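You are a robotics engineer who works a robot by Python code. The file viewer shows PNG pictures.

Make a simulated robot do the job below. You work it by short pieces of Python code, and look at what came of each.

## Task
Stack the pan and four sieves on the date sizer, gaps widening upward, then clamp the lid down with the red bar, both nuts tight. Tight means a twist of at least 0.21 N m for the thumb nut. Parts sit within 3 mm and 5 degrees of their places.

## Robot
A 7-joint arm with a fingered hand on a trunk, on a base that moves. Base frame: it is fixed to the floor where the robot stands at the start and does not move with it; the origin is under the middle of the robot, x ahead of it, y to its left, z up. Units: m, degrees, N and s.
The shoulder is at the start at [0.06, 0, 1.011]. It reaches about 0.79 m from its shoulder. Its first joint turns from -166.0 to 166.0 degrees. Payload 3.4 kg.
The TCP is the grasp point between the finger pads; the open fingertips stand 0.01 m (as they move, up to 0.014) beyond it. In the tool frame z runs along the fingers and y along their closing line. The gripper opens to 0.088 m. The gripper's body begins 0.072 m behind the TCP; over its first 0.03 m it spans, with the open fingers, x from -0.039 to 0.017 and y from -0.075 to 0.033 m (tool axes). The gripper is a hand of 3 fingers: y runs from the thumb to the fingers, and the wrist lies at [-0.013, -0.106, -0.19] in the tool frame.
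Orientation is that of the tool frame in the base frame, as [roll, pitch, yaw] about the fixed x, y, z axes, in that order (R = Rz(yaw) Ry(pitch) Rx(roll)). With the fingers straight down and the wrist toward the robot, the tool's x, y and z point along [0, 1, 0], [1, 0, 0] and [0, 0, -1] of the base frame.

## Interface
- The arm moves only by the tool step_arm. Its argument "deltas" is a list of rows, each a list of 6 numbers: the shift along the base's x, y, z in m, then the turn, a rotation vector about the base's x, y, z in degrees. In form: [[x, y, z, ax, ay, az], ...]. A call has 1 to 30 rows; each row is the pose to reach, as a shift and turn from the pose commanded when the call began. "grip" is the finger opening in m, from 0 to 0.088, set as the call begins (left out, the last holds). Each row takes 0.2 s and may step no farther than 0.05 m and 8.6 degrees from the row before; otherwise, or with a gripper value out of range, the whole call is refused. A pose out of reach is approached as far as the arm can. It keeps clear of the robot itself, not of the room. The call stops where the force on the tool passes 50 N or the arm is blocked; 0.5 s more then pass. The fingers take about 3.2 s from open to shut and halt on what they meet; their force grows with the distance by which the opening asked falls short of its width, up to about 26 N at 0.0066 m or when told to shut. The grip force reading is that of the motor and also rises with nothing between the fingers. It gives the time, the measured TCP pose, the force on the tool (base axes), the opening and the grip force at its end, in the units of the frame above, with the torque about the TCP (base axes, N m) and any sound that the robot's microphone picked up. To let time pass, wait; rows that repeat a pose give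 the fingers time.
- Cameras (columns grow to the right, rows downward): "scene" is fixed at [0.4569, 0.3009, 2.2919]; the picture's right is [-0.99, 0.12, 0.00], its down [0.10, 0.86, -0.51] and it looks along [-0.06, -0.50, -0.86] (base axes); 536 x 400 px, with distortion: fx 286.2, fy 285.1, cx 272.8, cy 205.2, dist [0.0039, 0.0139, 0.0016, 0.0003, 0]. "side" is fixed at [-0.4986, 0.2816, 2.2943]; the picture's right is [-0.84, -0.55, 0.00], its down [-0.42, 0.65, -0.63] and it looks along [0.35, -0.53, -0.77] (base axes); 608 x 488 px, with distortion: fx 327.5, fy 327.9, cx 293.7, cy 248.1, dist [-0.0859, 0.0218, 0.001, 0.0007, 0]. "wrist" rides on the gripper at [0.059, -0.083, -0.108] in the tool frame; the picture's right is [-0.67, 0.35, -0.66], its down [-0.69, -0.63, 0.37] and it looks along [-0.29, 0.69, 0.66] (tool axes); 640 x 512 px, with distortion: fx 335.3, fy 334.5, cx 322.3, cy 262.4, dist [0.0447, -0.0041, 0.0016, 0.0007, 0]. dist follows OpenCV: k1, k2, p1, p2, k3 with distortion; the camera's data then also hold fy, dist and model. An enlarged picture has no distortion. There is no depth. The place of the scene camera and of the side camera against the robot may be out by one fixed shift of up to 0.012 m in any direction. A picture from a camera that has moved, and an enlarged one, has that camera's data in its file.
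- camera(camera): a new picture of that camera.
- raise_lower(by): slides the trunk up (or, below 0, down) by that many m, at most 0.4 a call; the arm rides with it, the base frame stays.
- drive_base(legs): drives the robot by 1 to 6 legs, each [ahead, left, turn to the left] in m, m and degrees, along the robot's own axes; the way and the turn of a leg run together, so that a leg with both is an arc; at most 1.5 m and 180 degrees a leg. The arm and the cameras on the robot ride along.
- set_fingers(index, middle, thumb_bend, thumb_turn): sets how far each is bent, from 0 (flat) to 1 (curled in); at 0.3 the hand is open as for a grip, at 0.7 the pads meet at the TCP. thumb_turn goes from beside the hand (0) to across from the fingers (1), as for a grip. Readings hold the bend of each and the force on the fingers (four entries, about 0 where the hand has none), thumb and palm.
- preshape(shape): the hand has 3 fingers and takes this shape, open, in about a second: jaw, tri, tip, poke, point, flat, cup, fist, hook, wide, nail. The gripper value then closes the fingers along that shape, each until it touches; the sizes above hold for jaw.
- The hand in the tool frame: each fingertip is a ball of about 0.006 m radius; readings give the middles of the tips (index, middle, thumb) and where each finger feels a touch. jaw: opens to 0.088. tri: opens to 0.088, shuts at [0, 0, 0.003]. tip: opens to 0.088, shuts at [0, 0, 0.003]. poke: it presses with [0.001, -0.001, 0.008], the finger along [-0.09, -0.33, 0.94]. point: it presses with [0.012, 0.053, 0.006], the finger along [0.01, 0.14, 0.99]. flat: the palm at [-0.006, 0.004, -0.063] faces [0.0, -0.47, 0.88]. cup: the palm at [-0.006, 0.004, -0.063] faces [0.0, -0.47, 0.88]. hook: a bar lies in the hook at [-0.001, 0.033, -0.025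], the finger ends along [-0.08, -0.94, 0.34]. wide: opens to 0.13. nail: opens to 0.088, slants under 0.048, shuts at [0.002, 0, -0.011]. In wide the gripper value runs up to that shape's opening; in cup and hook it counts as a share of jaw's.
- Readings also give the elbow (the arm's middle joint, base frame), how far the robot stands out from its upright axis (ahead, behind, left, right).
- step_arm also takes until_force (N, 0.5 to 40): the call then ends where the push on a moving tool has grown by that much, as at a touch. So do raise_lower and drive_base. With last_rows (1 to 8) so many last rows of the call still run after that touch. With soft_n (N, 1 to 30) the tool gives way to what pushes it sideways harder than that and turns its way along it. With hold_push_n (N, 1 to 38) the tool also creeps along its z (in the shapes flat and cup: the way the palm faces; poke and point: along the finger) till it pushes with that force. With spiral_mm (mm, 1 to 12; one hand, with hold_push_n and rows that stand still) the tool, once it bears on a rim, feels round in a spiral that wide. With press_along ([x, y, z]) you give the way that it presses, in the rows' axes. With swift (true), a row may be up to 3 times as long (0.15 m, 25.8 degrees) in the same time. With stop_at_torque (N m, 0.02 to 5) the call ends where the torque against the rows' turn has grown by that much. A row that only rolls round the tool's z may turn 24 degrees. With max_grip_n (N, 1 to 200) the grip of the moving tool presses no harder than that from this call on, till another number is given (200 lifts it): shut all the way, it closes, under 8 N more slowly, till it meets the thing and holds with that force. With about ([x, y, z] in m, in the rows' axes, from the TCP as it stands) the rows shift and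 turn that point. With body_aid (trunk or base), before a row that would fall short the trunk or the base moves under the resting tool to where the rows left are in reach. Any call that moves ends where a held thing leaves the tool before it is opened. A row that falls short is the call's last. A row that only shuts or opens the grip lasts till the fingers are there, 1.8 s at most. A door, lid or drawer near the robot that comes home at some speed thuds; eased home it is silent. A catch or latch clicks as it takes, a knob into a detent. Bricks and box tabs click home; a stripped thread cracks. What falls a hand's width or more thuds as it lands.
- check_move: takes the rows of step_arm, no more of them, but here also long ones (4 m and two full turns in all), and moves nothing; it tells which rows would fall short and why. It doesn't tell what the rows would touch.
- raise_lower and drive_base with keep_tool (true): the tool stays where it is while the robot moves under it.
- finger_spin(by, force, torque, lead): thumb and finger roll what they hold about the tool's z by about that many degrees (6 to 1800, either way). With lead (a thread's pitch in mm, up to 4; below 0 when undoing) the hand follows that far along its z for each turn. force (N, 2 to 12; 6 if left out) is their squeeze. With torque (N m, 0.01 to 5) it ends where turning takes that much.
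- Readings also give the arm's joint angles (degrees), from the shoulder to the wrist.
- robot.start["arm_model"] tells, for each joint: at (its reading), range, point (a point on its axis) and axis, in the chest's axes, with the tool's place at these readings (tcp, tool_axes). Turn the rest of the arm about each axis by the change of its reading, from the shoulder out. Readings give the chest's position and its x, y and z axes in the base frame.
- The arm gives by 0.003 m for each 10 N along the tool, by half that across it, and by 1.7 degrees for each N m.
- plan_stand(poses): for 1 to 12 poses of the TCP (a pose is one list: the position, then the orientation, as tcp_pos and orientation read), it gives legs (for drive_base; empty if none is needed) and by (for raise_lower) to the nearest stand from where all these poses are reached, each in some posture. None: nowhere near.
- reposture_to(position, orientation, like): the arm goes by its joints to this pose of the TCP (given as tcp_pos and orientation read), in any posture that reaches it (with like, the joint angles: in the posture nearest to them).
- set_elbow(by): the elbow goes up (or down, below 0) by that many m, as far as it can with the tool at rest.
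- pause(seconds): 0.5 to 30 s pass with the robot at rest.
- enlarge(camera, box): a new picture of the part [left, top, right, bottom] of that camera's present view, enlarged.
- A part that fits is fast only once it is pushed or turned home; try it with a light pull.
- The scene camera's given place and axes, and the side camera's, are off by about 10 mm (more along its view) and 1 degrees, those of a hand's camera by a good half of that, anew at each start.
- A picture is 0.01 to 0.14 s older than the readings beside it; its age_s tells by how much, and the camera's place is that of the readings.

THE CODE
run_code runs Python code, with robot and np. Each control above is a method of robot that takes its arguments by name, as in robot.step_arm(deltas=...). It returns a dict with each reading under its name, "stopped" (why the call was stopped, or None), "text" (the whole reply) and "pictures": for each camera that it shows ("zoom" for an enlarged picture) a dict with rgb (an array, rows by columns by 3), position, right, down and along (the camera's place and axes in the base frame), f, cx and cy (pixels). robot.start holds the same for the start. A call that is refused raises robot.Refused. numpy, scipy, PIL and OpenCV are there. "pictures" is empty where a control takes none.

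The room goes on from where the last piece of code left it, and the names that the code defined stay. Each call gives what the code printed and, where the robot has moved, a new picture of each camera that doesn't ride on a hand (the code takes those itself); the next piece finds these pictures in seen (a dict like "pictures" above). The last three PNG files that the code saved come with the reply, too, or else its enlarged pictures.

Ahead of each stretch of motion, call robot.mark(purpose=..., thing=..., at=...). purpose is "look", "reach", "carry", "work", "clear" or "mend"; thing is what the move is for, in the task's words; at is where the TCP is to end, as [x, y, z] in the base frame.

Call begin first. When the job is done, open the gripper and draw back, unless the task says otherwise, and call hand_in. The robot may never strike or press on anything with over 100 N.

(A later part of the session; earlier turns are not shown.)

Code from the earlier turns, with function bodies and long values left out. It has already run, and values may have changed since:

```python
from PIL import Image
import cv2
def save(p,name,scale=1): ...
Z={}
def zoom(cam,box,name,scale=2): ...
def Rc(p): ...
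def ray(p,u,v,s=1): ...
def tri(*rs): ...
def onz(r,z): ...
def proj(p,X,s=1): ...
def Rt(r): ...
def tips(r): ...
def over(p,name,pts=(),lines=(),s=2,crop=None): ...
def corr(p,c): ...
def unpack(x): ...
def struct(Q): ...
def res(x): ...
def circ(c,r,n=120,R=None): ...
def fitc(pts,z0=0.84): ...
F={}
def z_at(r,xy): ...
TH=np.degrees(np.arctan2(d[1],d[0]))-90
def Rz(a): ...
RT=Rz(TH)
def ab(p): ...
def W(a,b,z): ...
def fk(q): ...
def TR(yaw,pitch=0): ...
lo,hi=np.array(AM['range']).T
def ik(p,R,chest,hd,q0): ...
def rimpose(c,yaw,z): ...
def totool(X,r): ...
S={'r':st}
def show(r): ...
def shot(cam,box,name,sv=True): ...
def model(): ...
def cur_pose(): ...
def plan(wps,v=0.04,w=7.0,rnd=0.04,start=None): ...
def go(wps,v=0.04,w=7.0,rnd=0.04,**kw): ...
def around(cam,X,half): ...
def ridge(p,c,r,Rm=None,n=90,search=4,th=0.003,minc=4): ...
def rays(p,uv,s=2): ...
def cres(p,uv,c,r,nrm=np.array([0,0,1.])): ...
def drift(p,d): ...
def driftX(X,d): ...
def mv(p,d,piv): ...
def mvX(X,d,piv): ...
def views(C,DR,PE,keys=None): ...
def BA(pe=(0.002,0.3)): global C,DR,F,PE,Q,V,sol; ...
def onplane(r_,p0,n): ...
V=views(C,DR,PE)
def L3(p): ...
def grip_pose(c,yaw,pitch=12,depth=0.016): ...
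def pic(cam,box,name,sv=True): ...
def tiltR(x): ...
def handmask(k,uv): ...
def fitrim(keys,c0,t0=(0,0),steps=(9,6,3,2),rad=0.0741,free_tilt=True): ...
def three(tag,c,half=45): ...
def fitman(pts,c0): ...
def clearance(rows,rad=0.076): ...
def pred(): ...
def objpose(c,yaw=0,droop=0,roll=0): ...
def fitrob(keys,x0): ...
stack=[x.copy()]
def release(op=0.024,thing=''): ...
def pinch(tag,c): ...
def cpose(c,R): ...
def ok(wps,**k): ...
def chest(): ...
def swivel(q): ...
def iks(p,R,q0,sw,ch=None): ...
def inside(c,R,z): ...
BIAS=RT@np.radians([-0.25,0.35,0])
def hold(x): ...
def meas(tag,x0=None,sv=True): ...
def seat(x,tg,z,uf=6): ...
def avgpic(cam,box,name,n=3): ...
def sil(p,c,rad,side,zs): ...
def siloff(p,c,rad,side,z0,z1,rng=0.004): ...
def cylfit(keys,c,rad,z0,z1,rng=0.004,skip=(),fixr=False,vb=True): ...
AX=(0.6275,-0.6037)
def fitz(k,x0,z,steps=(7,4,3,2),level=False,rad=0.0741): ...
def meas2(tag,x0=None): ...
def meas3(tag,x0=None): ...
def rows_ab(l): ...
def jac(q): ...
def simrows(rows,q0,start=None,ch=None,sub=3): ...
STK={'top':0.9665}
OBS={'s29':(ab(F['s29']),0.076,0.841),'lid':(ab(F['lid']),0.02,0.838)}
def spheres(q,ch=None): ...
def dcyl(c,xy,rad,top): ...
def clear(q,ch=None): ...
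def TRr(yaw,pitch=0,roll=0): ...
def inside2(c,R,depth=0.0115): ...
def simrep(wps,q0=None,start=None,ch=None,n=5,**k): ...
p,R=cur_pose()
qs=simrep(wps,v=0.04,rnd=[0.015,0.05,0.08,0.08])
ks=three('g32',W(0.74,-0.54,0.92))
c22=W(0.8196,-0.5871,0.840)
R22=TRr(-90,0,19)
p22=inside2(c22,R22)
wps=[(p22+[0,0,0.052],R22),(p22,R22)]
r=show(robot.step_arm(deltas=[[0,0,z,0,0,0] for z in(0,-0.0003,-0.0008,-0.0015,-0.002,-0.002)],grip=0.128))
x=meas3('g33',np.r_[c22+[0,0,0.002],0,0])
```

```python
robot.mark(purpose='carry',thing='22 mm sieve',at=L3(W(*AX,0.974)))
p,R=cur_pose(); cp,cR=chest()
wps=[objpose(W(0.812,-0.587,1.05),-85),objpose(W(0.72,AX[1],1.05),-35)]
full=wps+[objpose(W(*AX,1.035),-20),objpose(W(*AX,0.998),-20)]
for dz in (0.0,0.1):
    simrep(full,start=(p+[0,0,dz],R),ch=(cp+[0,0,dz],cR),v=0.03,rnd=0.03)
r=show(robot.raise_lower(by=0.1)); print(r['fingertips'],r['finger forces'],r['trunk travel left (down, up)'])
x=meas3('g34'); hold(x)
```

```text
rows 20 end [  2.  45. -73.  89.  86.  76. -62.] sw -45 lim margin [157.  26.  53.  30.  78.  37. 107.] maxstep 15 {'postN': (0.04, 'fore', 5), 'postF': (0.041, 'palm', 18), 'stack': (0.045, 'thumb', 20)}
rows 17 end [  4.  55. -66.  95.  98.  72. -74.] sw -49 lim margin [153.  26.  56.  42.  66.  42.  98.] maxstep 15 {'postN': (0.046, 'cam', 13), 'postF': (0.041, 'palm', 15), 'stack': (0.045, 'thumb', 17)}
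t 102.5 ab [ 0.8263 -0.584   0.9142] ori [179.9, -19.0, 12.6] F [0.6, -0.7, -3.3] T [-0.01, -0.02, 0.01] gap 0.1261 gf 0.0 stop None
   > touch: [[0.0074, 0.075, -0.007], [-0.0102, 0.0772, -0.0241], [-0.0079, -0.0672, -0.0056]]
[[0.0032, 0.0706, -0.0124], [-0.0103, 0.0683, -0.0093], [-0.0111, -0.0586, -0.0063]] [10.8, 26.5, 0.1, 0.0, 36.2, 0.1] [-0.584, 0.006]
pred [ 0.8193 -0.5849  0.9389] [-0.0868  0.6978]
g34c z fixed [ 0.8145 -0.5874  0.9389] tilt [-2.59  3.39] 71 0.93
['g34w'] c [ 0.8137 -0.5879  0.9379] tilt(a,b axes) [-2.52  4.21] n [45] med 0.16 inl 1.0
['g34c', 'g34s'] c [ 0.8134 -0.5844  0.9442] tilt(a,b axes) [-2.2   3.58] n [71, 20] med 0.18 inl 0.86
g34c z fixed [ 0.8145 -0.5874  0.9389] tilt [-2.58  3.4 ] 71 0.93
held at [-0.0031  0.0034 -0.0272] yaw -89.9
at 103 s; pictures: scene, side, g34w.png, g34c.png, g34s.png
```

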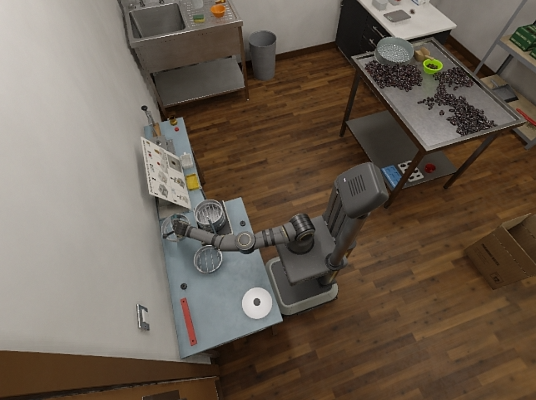

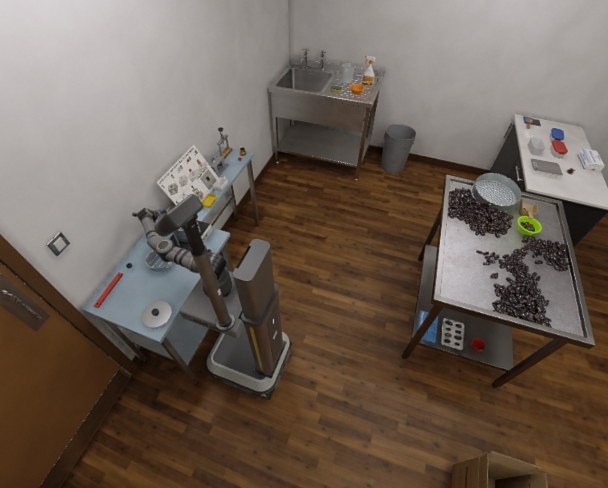

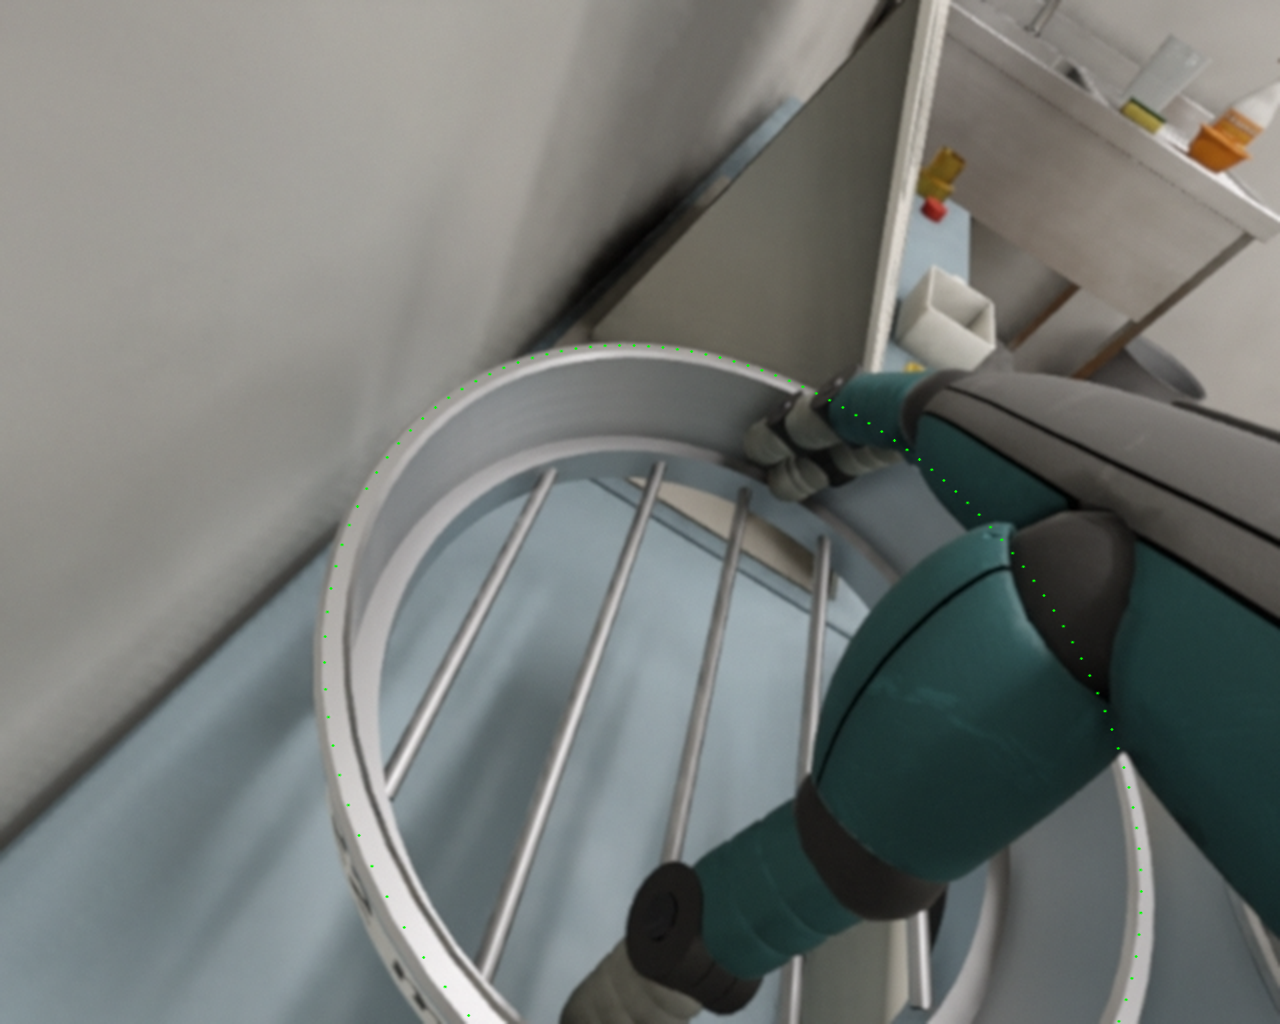

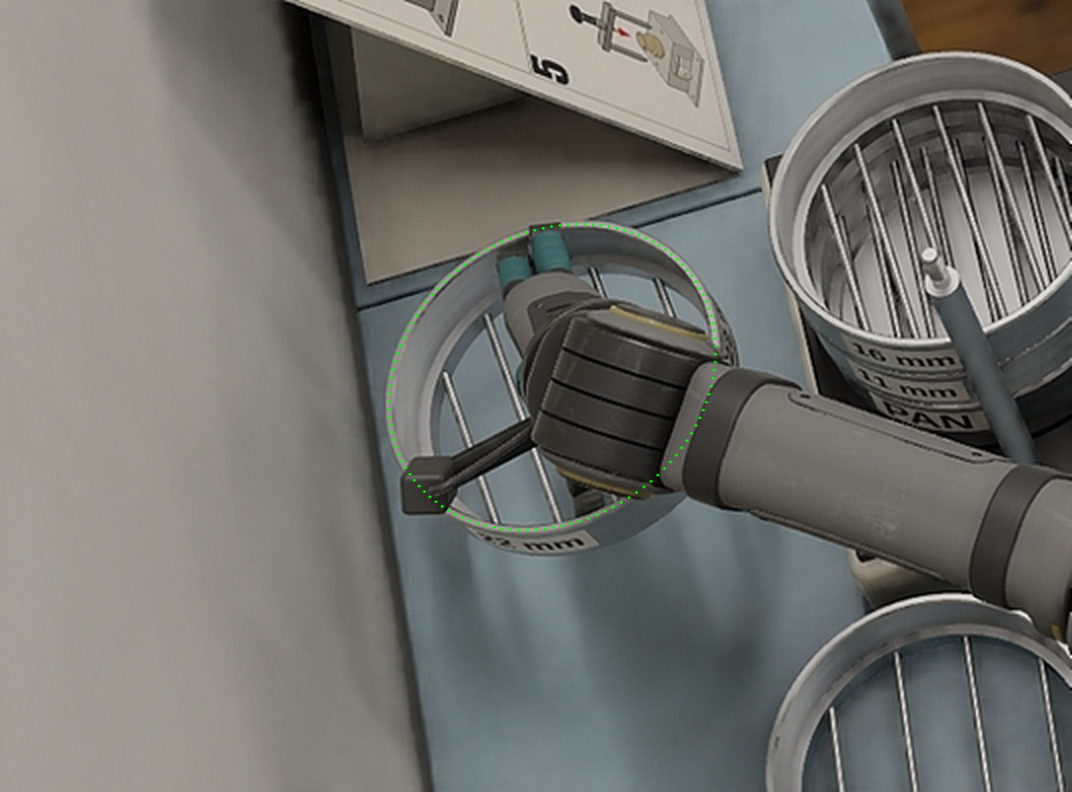

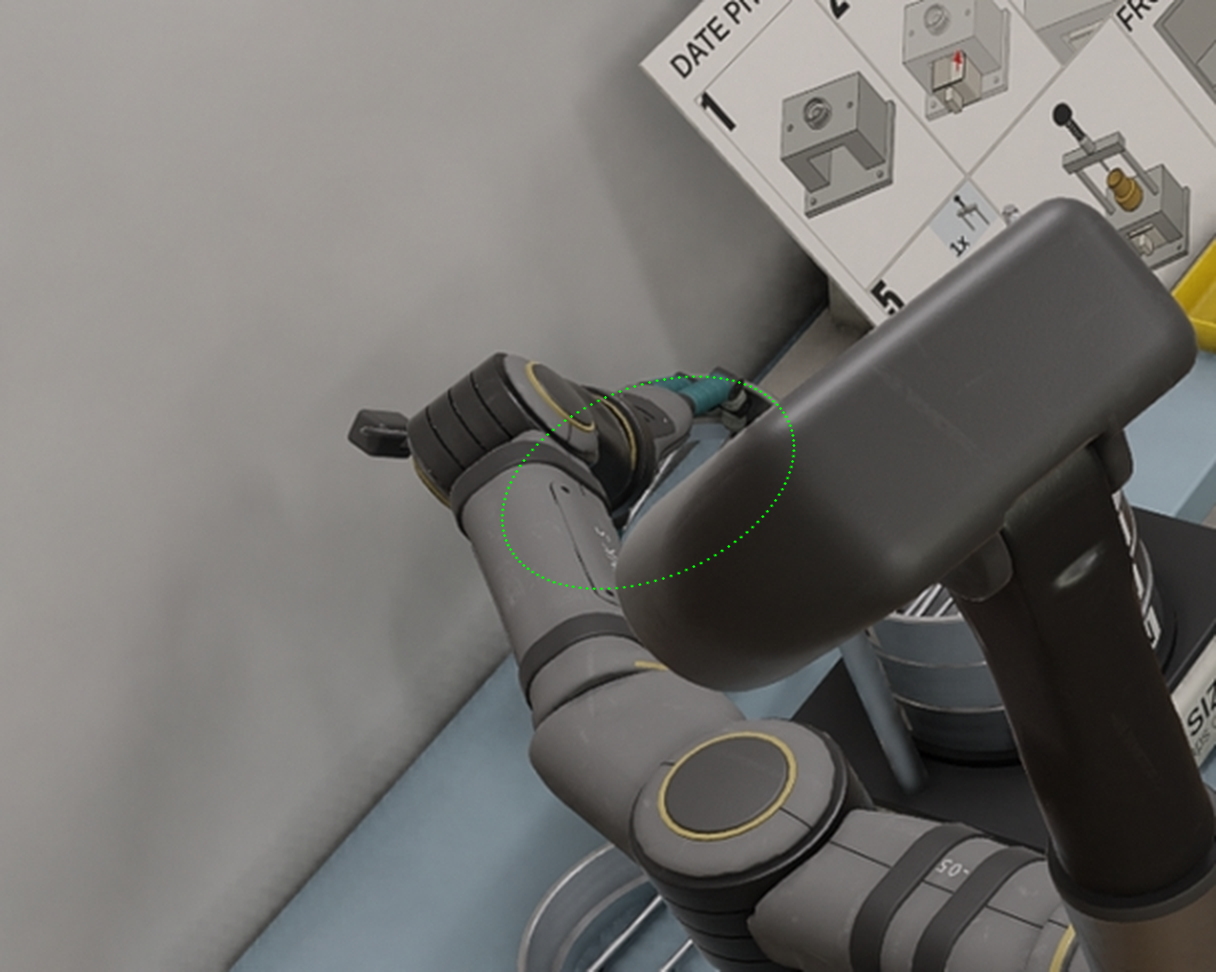

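```python
def meas4(tag,x0=None):
    x0=pred() if x0 is None else x0; print('pred',ab(x0),np.degrees(ab(np.r_[x0[3:],0]))[:2])
    pic('wrist',None,tag+'w',False); pic('scene',around('scene',x0[:3],45),tag+'c',False); ks=[tag+'w',tag+'c']
    xz=fitz(ks[1],x0,x0[2]); xw=fitrim(ks[:1],xz,xz[3:],steps=(10,8,5,4)); S['xw']=xw
    x=fitz(ks[1],xz,(x0[2]+xw[2])/2,steps=(3,2)); x[3:]=(x[3:]+xw[3:]-(RT@np.radians([0.5,0.5,0]))[:2])/2
    for k in ks: over(V[k],k,[],[circ(x[:3],0.0741,R=tiltR(x))]+S.get('ref',[]))
    return x
wps=[objpose(W(0.808,-0.59,1.05),-85),objpose(W(0.72,AX[1],1.05),-40),objpose(W(*AX,1.035),-25),objpose(W(*AX,1.014),-25)]
simrep(wps,v=0.028,rnd=[0.03,0.03,0.015]); print(clearance(plan(wps,v=0.028,rnd=[0.03,0.03,0.015])))
r=go(wps,v=0.028,rnd=[0.03,0.03,0.015]); print(r['fingertips'],r['finger forces'],r['joint angles'])
x=meas4('g35'); hold(x)
```

```text
rows 16 end [ -0.  57. -72.  97.  99.  75. -66.] sw -53 lim margin [153.  25.  55.  42.  65.  40. 106.] maxstep 15 {'postN': (0.048, 'fore', 1), 'postF': (0.044, 'palm', 14)}
[0.0126 0.0139]
t 106.4 ab [ 0.6287 -0.5914  0.9907] ori [-177.4, -22.0, 76.7] F [-0.4, -0.1, -2.6] T [0.09, -0.02, -0.01] gap 0.1272 gf 0.1 stop None
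   > touch: [[0.0096, 0.0754, -0.0071], [-0.0089, 0.0772, -0.0255], [-0.0074, -0.0662, -0.0057]]
   > joints allow a turn about the tool's z of: [130.0, -90.0]
[[0.0058, 0.0702, -0.0122], [-0.0103, 0.0695, -0.0104], [-0.0111, -0.0586, -0.0063]] [8.7, 29.4, 0.0, 0.0, 37.1, 0.0] [1.0, 54.4, -70.1, 95.8, 96.4, 73.1, -64.9]
pred [ 0.6273 -0.6051  1.0146] [-0.2075  0.5205]
g35c z fixed [ 0.6283 -0.6053  1.0146] tilt [ 2.72 -1.23] 64 0.84
['g35w'] c [ 0.6267 -0.6072  1.0144] tilt(a,b axes) [ 3.05 -0.96] n [46] med 0.07 inl 1.0
g35c z fixed [ 0.6284 -0.6053  1.0145] tilt [ 2.73 -1.25] 64 0.84
held at [-0.0029  0.0045 -0.027 ] yaw -25.1
at 106 s; pictures: scene, side, g35w.png, g35c.png
```

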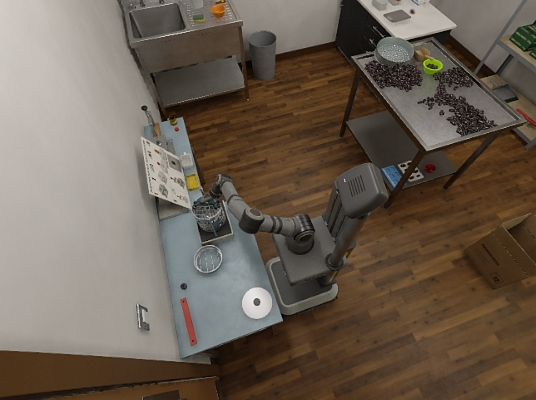

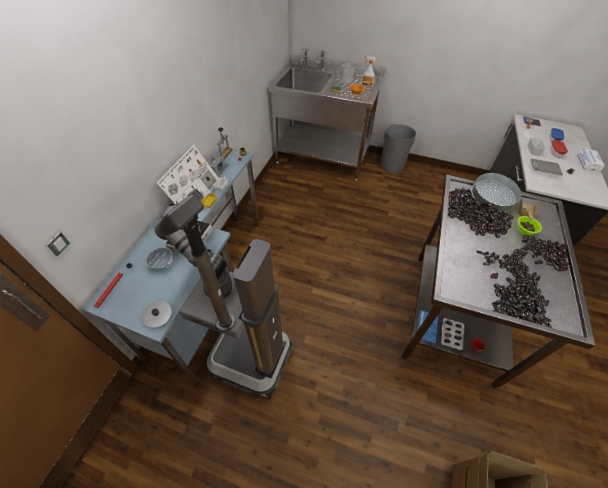

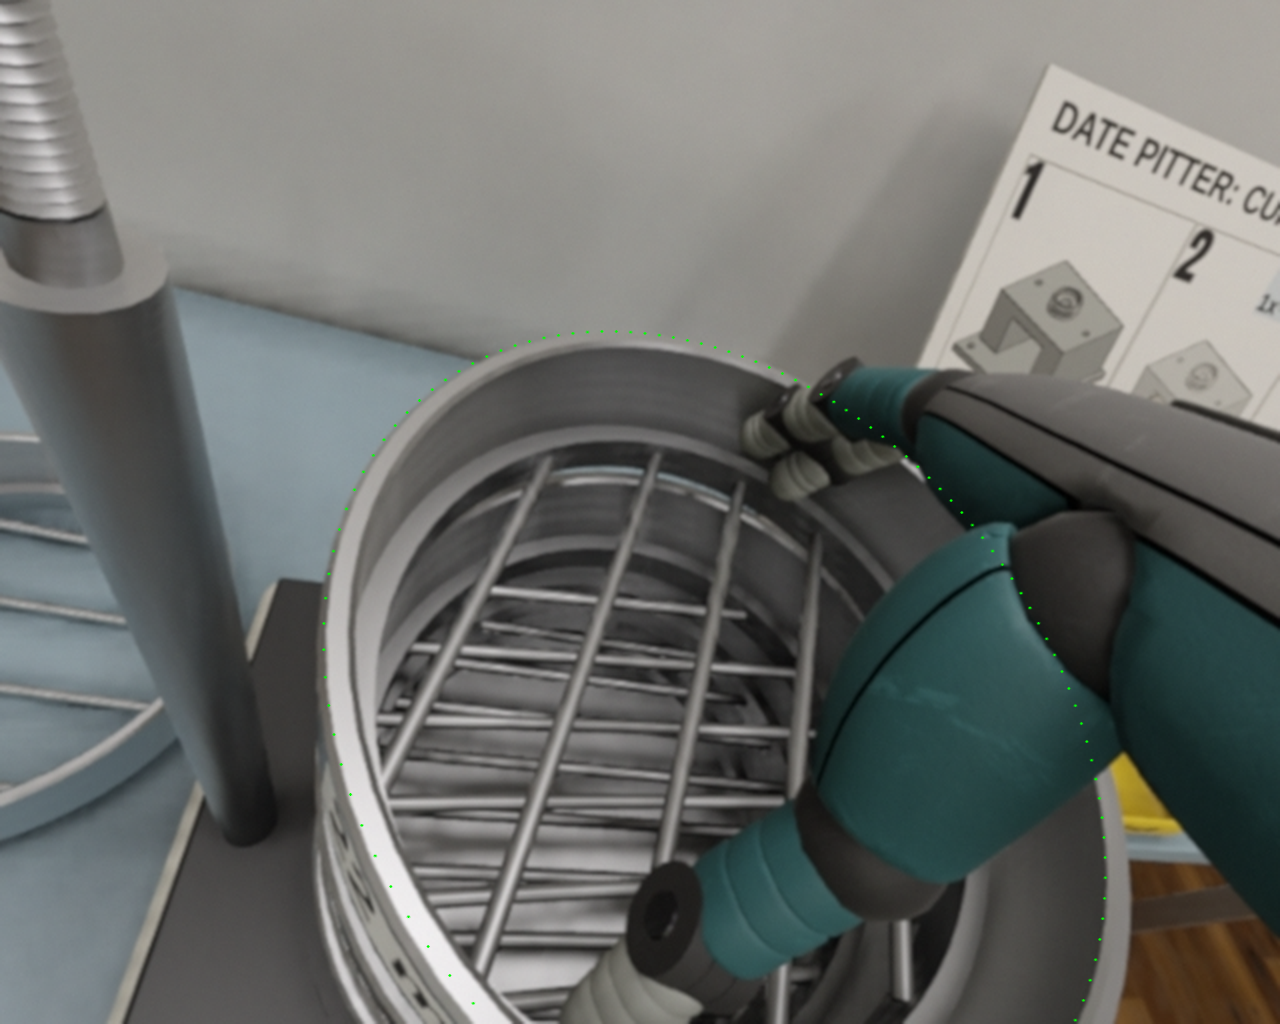

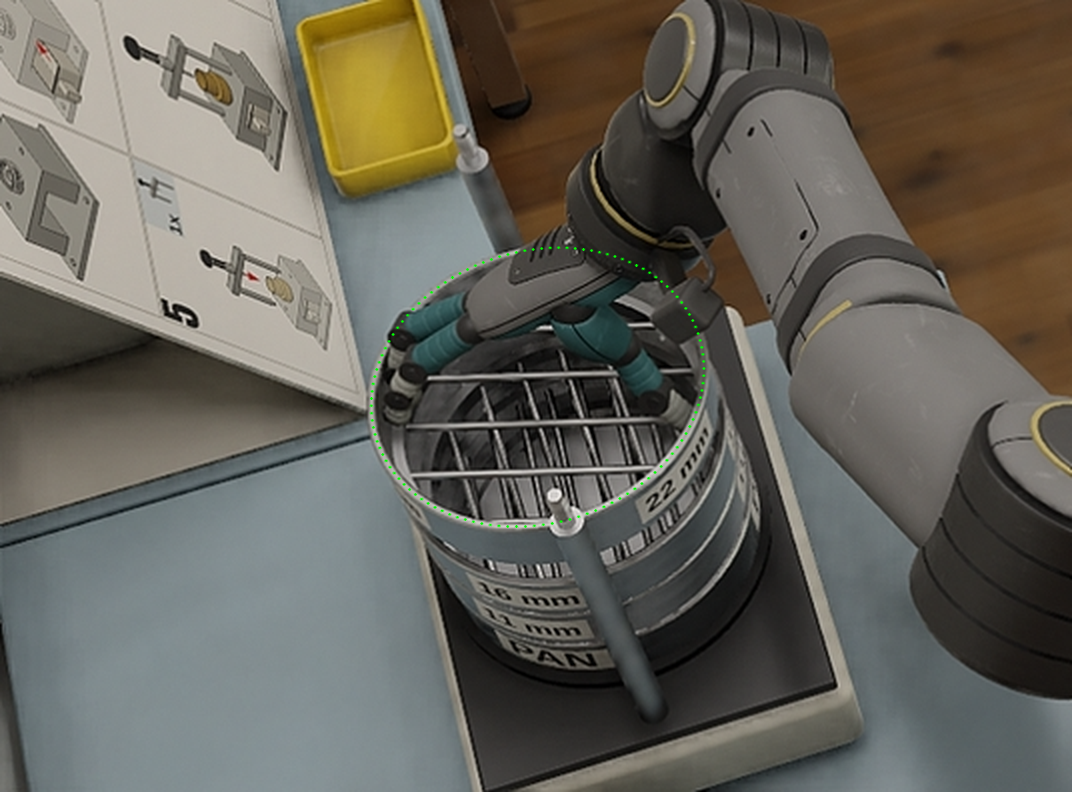

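```python
pic('wrist',[0,0,200,160],'thread')
wps=[objpose(W(0.628,-0.6037,1.0095),-25),objpose(W(0.628,-0.6039,1.002),-25),objpose(W(0.628,-0.605,0.9985),-25)]
r=go(wps,v=0.004,w=2,rnd=0.002,until_force=8); print(r['fingertips'],r['finger forces'])
x=meas4('g36')
```

```text
t 108.5 ab [ 0.6284 -0.5901  0.9746] ori [-177.2, -18.9, 76.7] F [0.3, 0.1, -1.2] T [0.07, -0.05, 0.02] gap 0.1263 gf 0.1 stop None
   > touch: [[0.0093, 0.0753, -0.0075], [-0.008, 0.0774, -0.0253], [-0.009, -0.0655, -0.0046]]
   > joints allow a turn about the tool's z of: [130.0, -90.0]
[[0.0065, 0.0702, -0.011], [-0.0093, 0.0695, -0.0104], [-0.0124, -0.0594, -0.0063]] [11.3, 26.8, 0.0, 0.0, 37.4, 0.0]
pred [ 0.6287 -0.6029  0.999 ] [-0.066   0.1706]
g36c z fixed [ 0.6286 -0.603   0.999 ] tilt [-0.35  0.42] 59 0.95
['g36w'] c [ 0.6277 -0.6037  0.9989] tilt(a,b axes) [0.04 0.55] n [46] med 0.09 inl 1.0
g36c z fixed [ 0.6287 -0.6031  0.999 ] tilt [-0.37  0.42] 59 0.95
at 108 s; pictures: scene, side, thread.png, g36w.png, g36c.png
```

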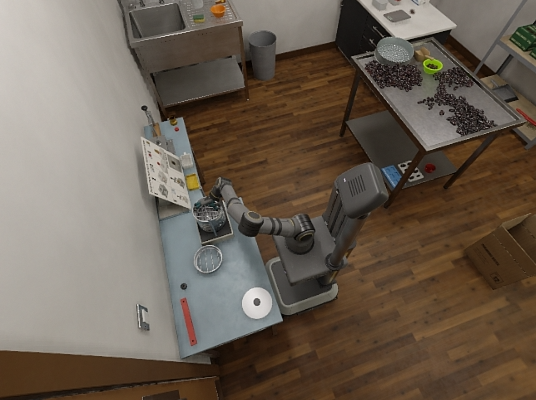

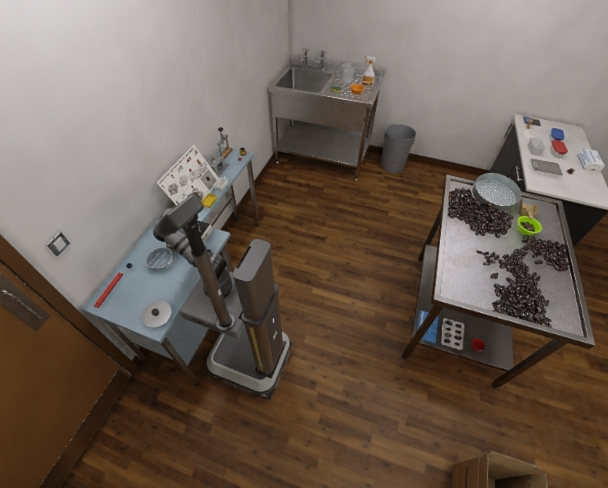

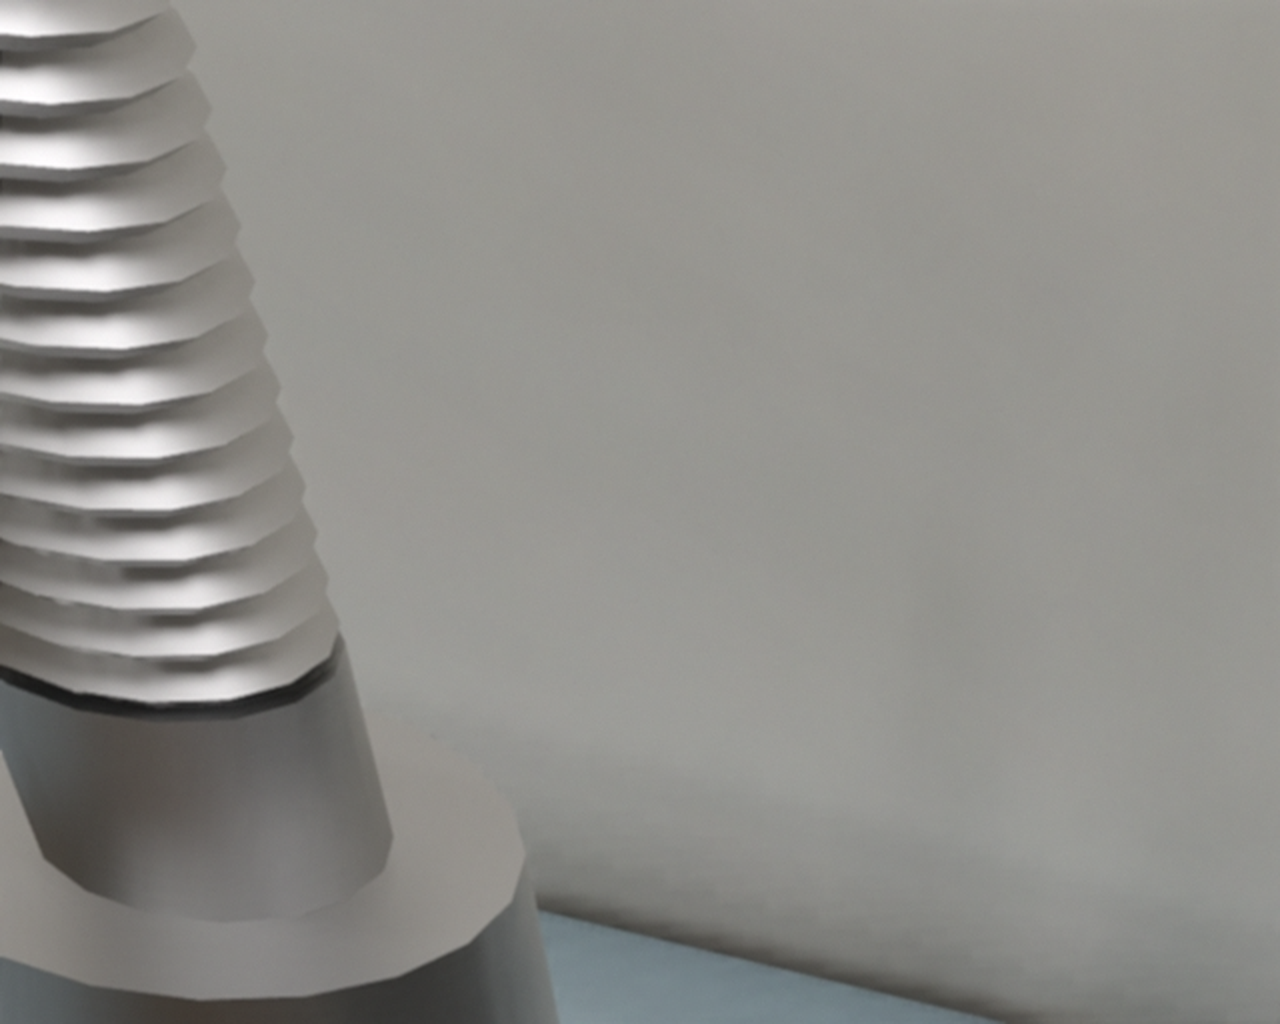

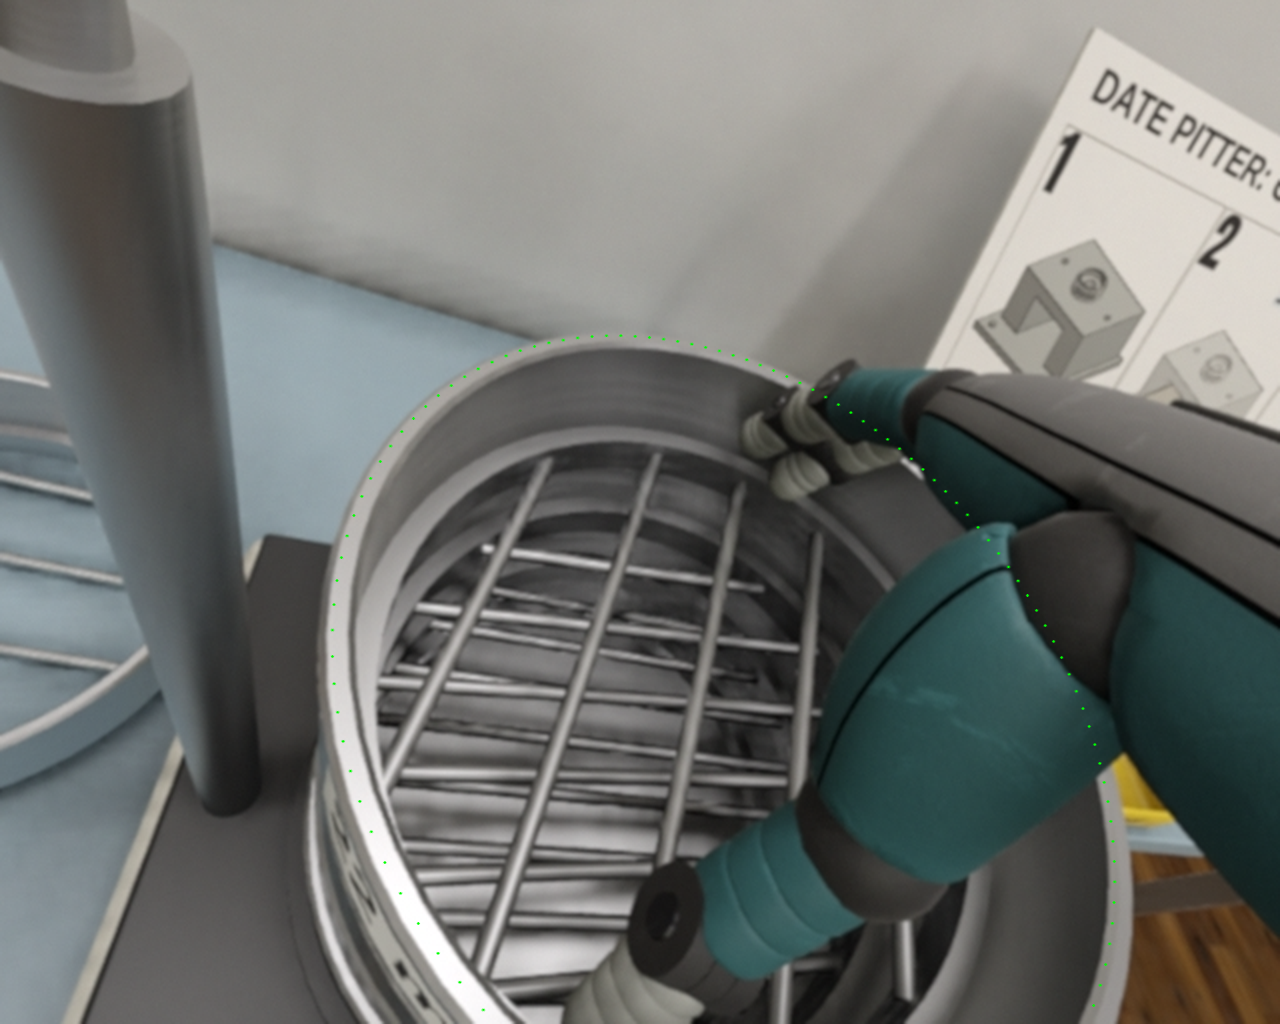

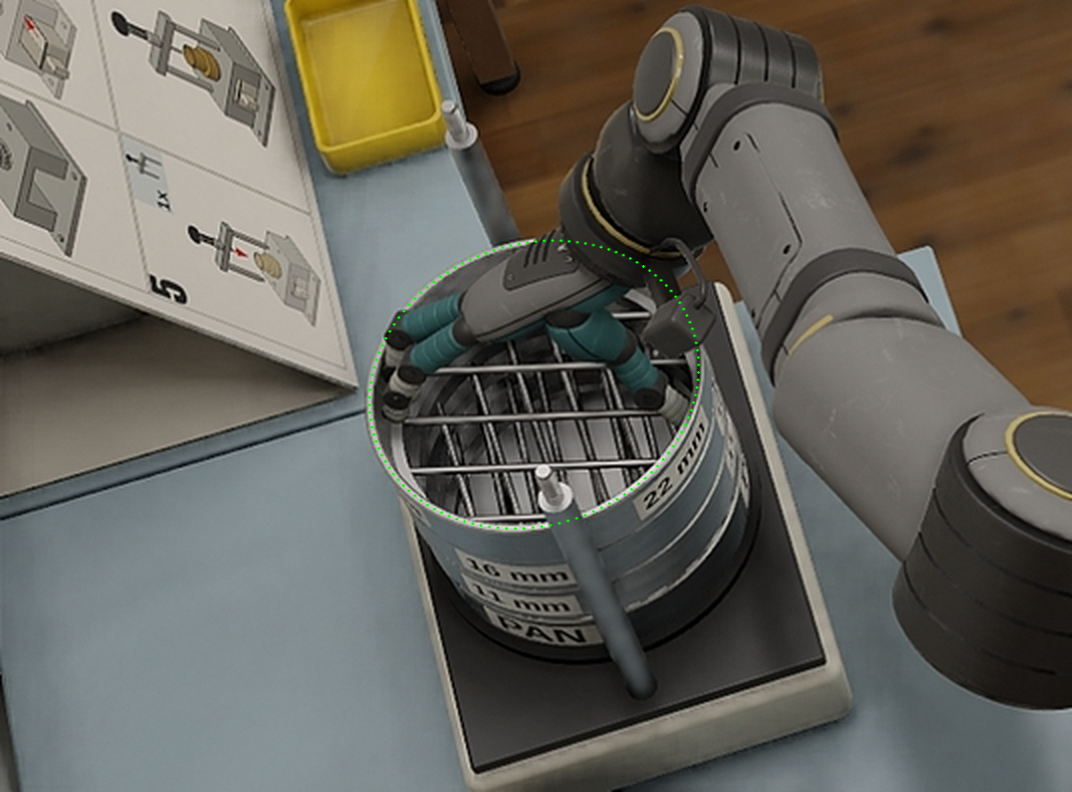

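```python
p,R=cur_pose(); robot.mark(purpose='clear',thing='22 mm sieve',at=L3(p+[0,0,0.004]))
r=show(robot.step_arm(deltas=rows_ab([(-0.0005,-0.0025,-0.0003),(-0.0008,-0.0037,0.0005),(-0.0008,-0.0037,0.002),(-0.0008,-0.0037,0.004),(-0.0008,-0.0037,0.006)]),grip=0.1)); print(r['fingertips'],r['finger forces'])
x=meas4('g37',np.r_[W(*AX,0.999),BIAS[:2]]); x=fitz('g37c',x,0.999,level=True)
```

```text
t 109.9 ab [ 0.6268 -0.5949  0.98  ] ori [-177.1, -18.8, 76.6] F [-0.2, -0.2, 0.2] T [0.0, 0.0, 0.04] gap 0.0996 gf 0.1 stop None
   > joints allow a turn about the tool's z of: [130.0, -90.0]
[[0.006, 0.0542, -0.0008], [-0.0087, 0.0556, -0.0002], [-0.0006, -0.0562, -0.0022]] [0.1, 0.1, 0.0, 0.0, 0.1, 0.0]
pred [ 0.6275 -0.6037  0.999 ] [-0.25  0.35]
g37c z fixed [ 0.6281 -0.5993  0.999 ] tilt [-0.1  -0.03] 67 0.85
['g37w'] c [ 0.6256 -0.6009  0.9987] tilt(a,b axes) [0.19 0.21] n [46] med 0.09 inl 1.0
g37c z fixed [ 0.6281 -0.5993  0.9988] tilt [-0.06 -0.04] 67 0.87
g37c z fixed [ 0.6281 -0.5994  0.999 ] tilt [-0.25  0.35] 65 0.88
at 110 s; pictures: scene, side, g37w.png, g37c.png
```

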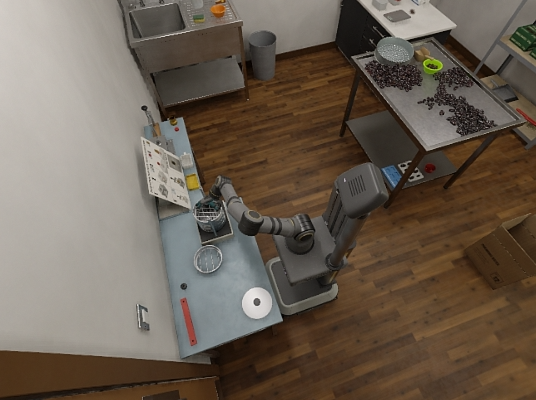

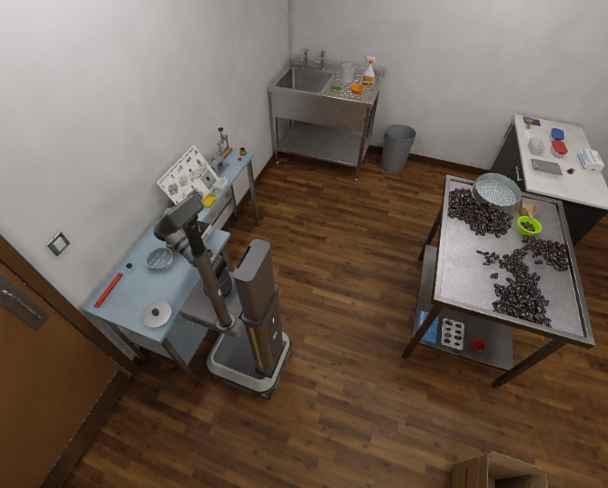

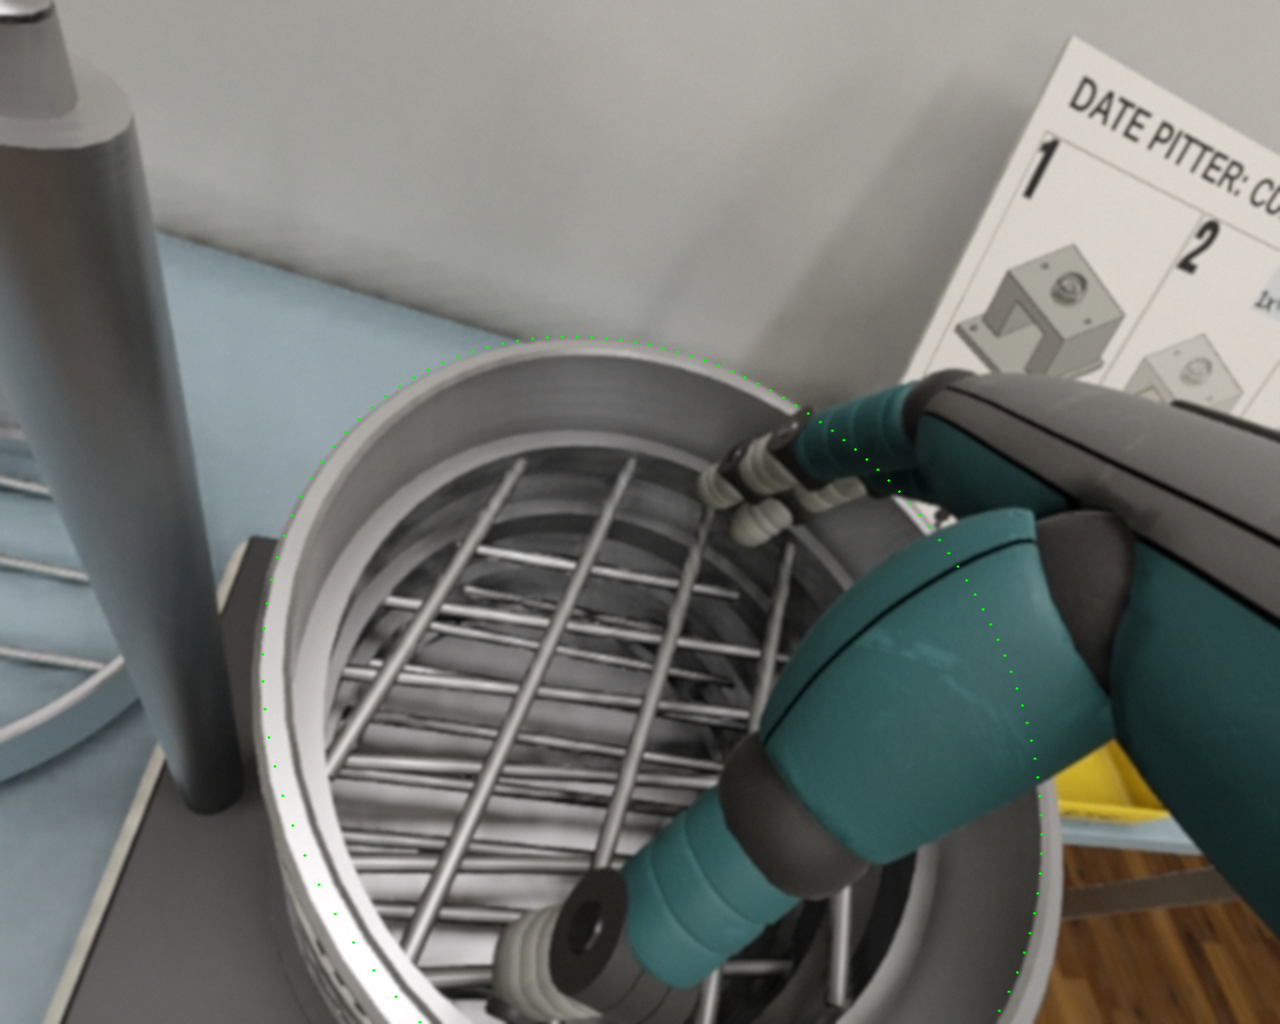

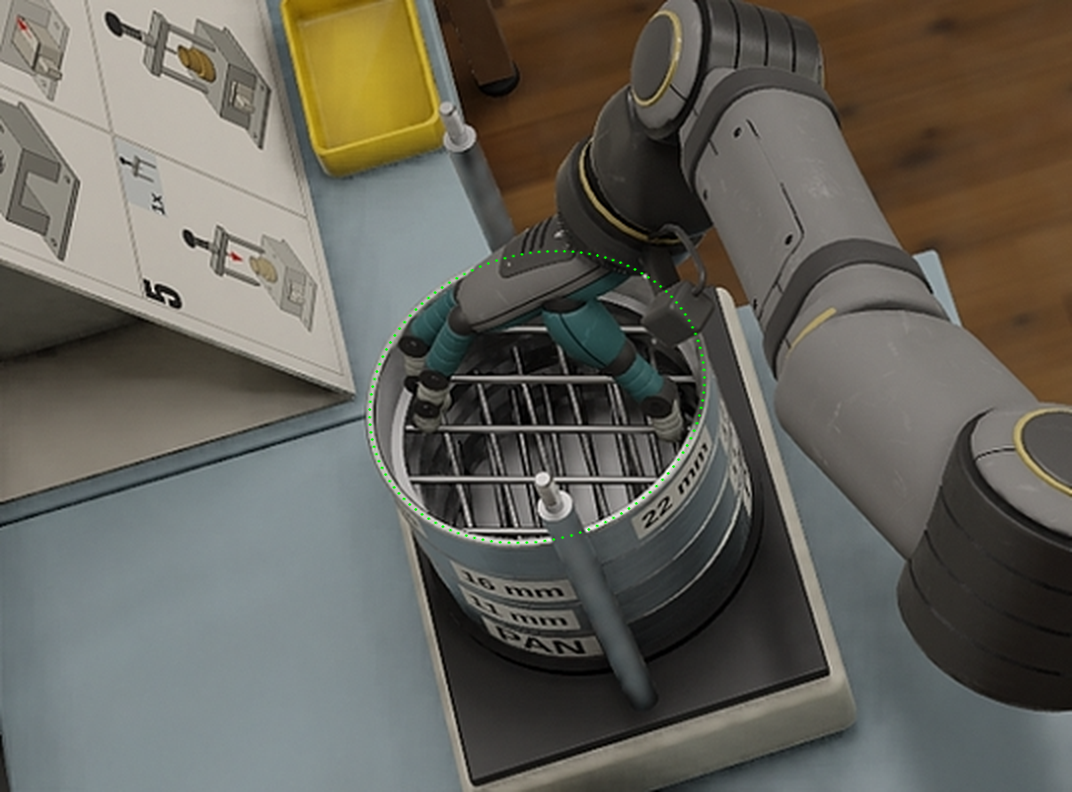

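```python
def unwrap(p,c=None,az=(10,180),zr=(0.86,1.04),rad=0.076,res=0.0002):
    c=W(*AX,0) if c is None else c; A=np.arange(np.radians(az[0]),np.radians(az[1]),res/rad); zz=np.arange(zr[1],zr[0],-res)
    AA,ZZ=np.meshgrid(A,zz); X=np.stack([c[0]+rad*np.cos(AA+np.radians(TH)),c[1]+rad*np.sin(AA+np.radians(TH)),ZZ],-1)
    q=proj(p,X.reshape(-1,3)).reshape(*AA.shape,2).astype(np.float32)
    return cv2.remap(np.asarray(p['rgb']).astype(np.float32),q[...,0],q[...,1],cv2.INTER_CUBIC).clip(0,255),np.degrees(A),zz
ims=[]
for k in('g10c','g25c','g32c','g36c','g37c'):
    u,A,zz=unwrap(V[k],az=(55,110),zr=(0.86,1.01)); u=u.astype(np.uint8).copy()
    for zt in(0.9021,0.9343,0.9666,0.9989): j=int(round((1.01-zt)/0.0002)); u[j,::4]=(0,255,0)
    ims.append(u)
Image.fromarray(np.hstack(ims)).save('a.png')
```

```text
at 110 s; pictures: a.png
```

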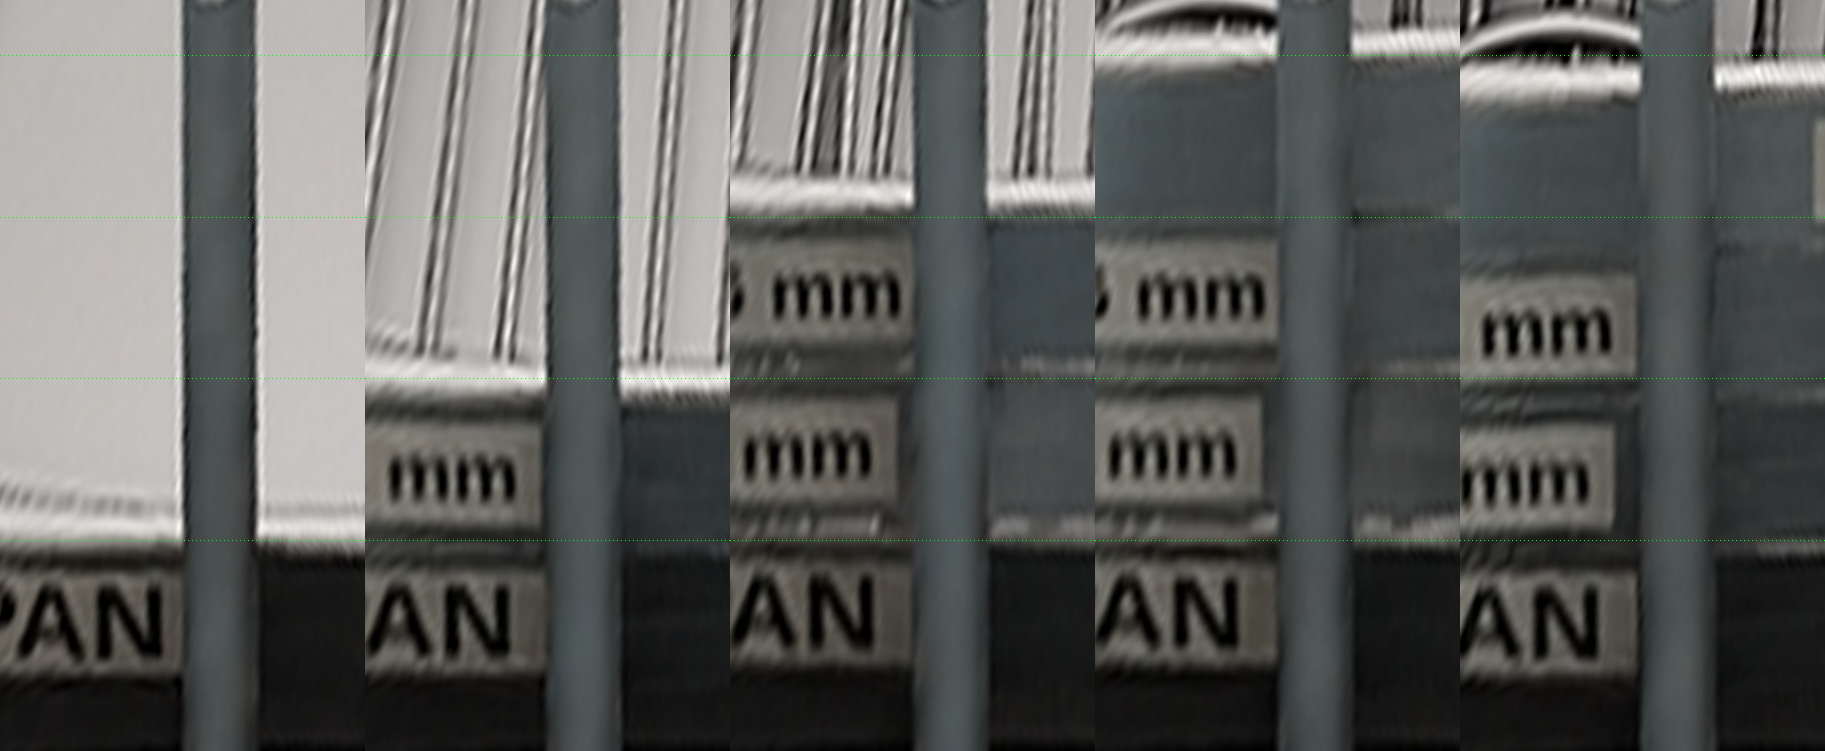

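```python
stack.append(x.copy()); STK['top']=0.999; OBS.pop('s29')
_sph=spheres
def spheres(q,ch=None):
    L=_sph(q,ch)
    if S.get('fing'):
        cp,cR=chest() if ch is None else ch; p,R,_=fk(q)
        for t in S['r']['fingertips']: L+=[('tip',ab(cp+cR@(p+R@np.array(t))),0.009),('fing',ab(cp+cR@(p+R@(np.array(t)*[1,0.85,1]+[0,0,-0.03]))),0.012)]
    return L
S['fing']=True
p,R=cur_pose(); c29=F['s29'][:3]+W(-0.001,-0.001,0); R1=TR(-12); p29=inside(c29,R1,0.8185)
wps=[(p+W(0,-0.005,0.125),TRr(-22,0,10)),(W(0.66,-0.49,1.112),TR(-16)),(p29+[0,0,0.22],R1),(p29+[0,0,0.04],R1)]
simrep(wps,v=0.04,rnd=[0.05,0.05,0.05])
robot.mark(purpose='reach',thing='29 mm sieve',at=L3(p29))
qs=simrows(plan(wps,v=0.04,rnd=[0.05,0.05,0.05]),r['joint angles']); print([clear(q)['postN'] for q in qs[::3]]); print([clear(q)['postF'] for q in qs[:15:3]])
```

```text
rows 15 end [-41.  71. -67. 111. 120.  46. -76.] sw -62 lim margin [115.  47.  49.  35.  44.  42.  96.] maxstep 11 {'postN': (0.027, 'tip', 6), 'postF': (0.043, 'palm', 1), 'stack': (-0.025, 'tip', 1)}
[(0.052, 'cam'), (0.062, 'cam'), (0.07, 'tip'), (0.066, 'tip'), (0.049, 'tip'), (0.029, 'tip'), (0.027, 'tip'), (0.045, 'tip'), (0.069, 'fing'), (0.08, 'palm'), (0.075, 'flange'), (0.066, 'flange'), (0.066, 'flange'), (0.066, 'flange'), (0.066, 'flange')]
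[(0.042, 'palm'), (0.043, 'palm'), (0.051, 'palm'), (0.071, 'fing'), (0.106, 'tip')]
at 110 s; pictures: none, as the robot has not moved
```

```python
r=go(wps[:-1]+[(p29+[0,0,0.035],R1)],v=0.04,rnd=[0.05,0.05,0.05]); print(r['joint angles'])
pic('wrist',None,'d3',False); xw=fitrim(['d3'],c29,steps=(8,5,3),free_tilt=False); assert np.linalg.norm((xw[:3]-c29)[:2])<0.004
p29=inside((xw[:3]+c29)/2,R1,0.8185)
r=go([(p29,R1)],v=0.018); print(r['finger forces'])
r=show(robot.step_arm(deltas=[[0,0,z,0,0,0] for z in(0,-0.0003,-0.0008,-0.0012,-0.0015,-0.0015)],grip=0.128)); print(r['fingertips'],r['finger forces'],r['bend'])
x=meas4('g38',np.r_[c29+[0,0,0.002],0,0]); hold(x)
```

```text
t 113.5 ab [ 0.6997 -0.4     0.8543] ori [179.9, 0.3, 90.5] F [1.1, 0.5, -0.1] T [-0.01, 0.04, 0.02] gap 0.0984 gf 0.0 stop None
   > joints allow a turn about the tool's z of: [20.0, -130.0]
[-41.2, 72.3, -67.7, 110.6, 120.7, 45.9, -76.0]
['d3'] c [ 0.6994 -0.4004  0.8406] tilt(a,b axes) [-0.  0.] n [45] med 0.12 inl 0.98
t 114.8 ab [ 0.6983 -0.3956  0.8204] ori [180.0, -0.4, 90.5] F [-0.1, 0.0, 0.8] T [-0.01, 0.01, -0.02] gap 0.0984 gf 0.0 stop None
   > joints allow a turn about the tool's z of: [30.0, -130.0]
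[0.1, 0.1, 0.0, 0.1, 0.0, 0.1]
t 117.3 ab [ 0.6979 -0.3962  0.8184] ori [179.9, -0.4, 90.5] F [-0.2, 0.2, -0.5] T [0.04, -0.1, 0.03] gap 0.1259 gf 0.0 stop None
   > touch: [[0.0088, 0.0738, -0.0069], [-0.0089, 0.0739, -0.0218], [0.0034, -0.07, -0.0071]]
   > joints allow a turn about the tool's z of: [30.0, -130.0]
[[0.0045, 0.0686, -0.0107], [-0.009, 0.0661, -0.007], [-0.0008, -0.0623, -0.006]] [6.9, 25.6, 0.1, 0.0, 32.6, 0.1] [0.15, 0.19, 0.14, 1.0]
pred [ 0.6997 -0.3998  0.8426] [0. 0.]
g38c z fixed [ 0.6995 -0.3984  0.8426] tilt [-0.28  0.86] 68 0.94
['g38w'] c [ 0.6976 -0.3994  0.8415] tilt(a,b axes) [0.33 0.66] n [44] med 0.1 inl 0.98
g38c z fixed [ 0.6996 -0.3987  0.8421] tilt [-0.33  0.83] 68 0.93
held at [-0.0019  0.0022 -0.0237] yaw -12.1
at 117 s; pictures: scene, side, g38w.png, g38c.png
```

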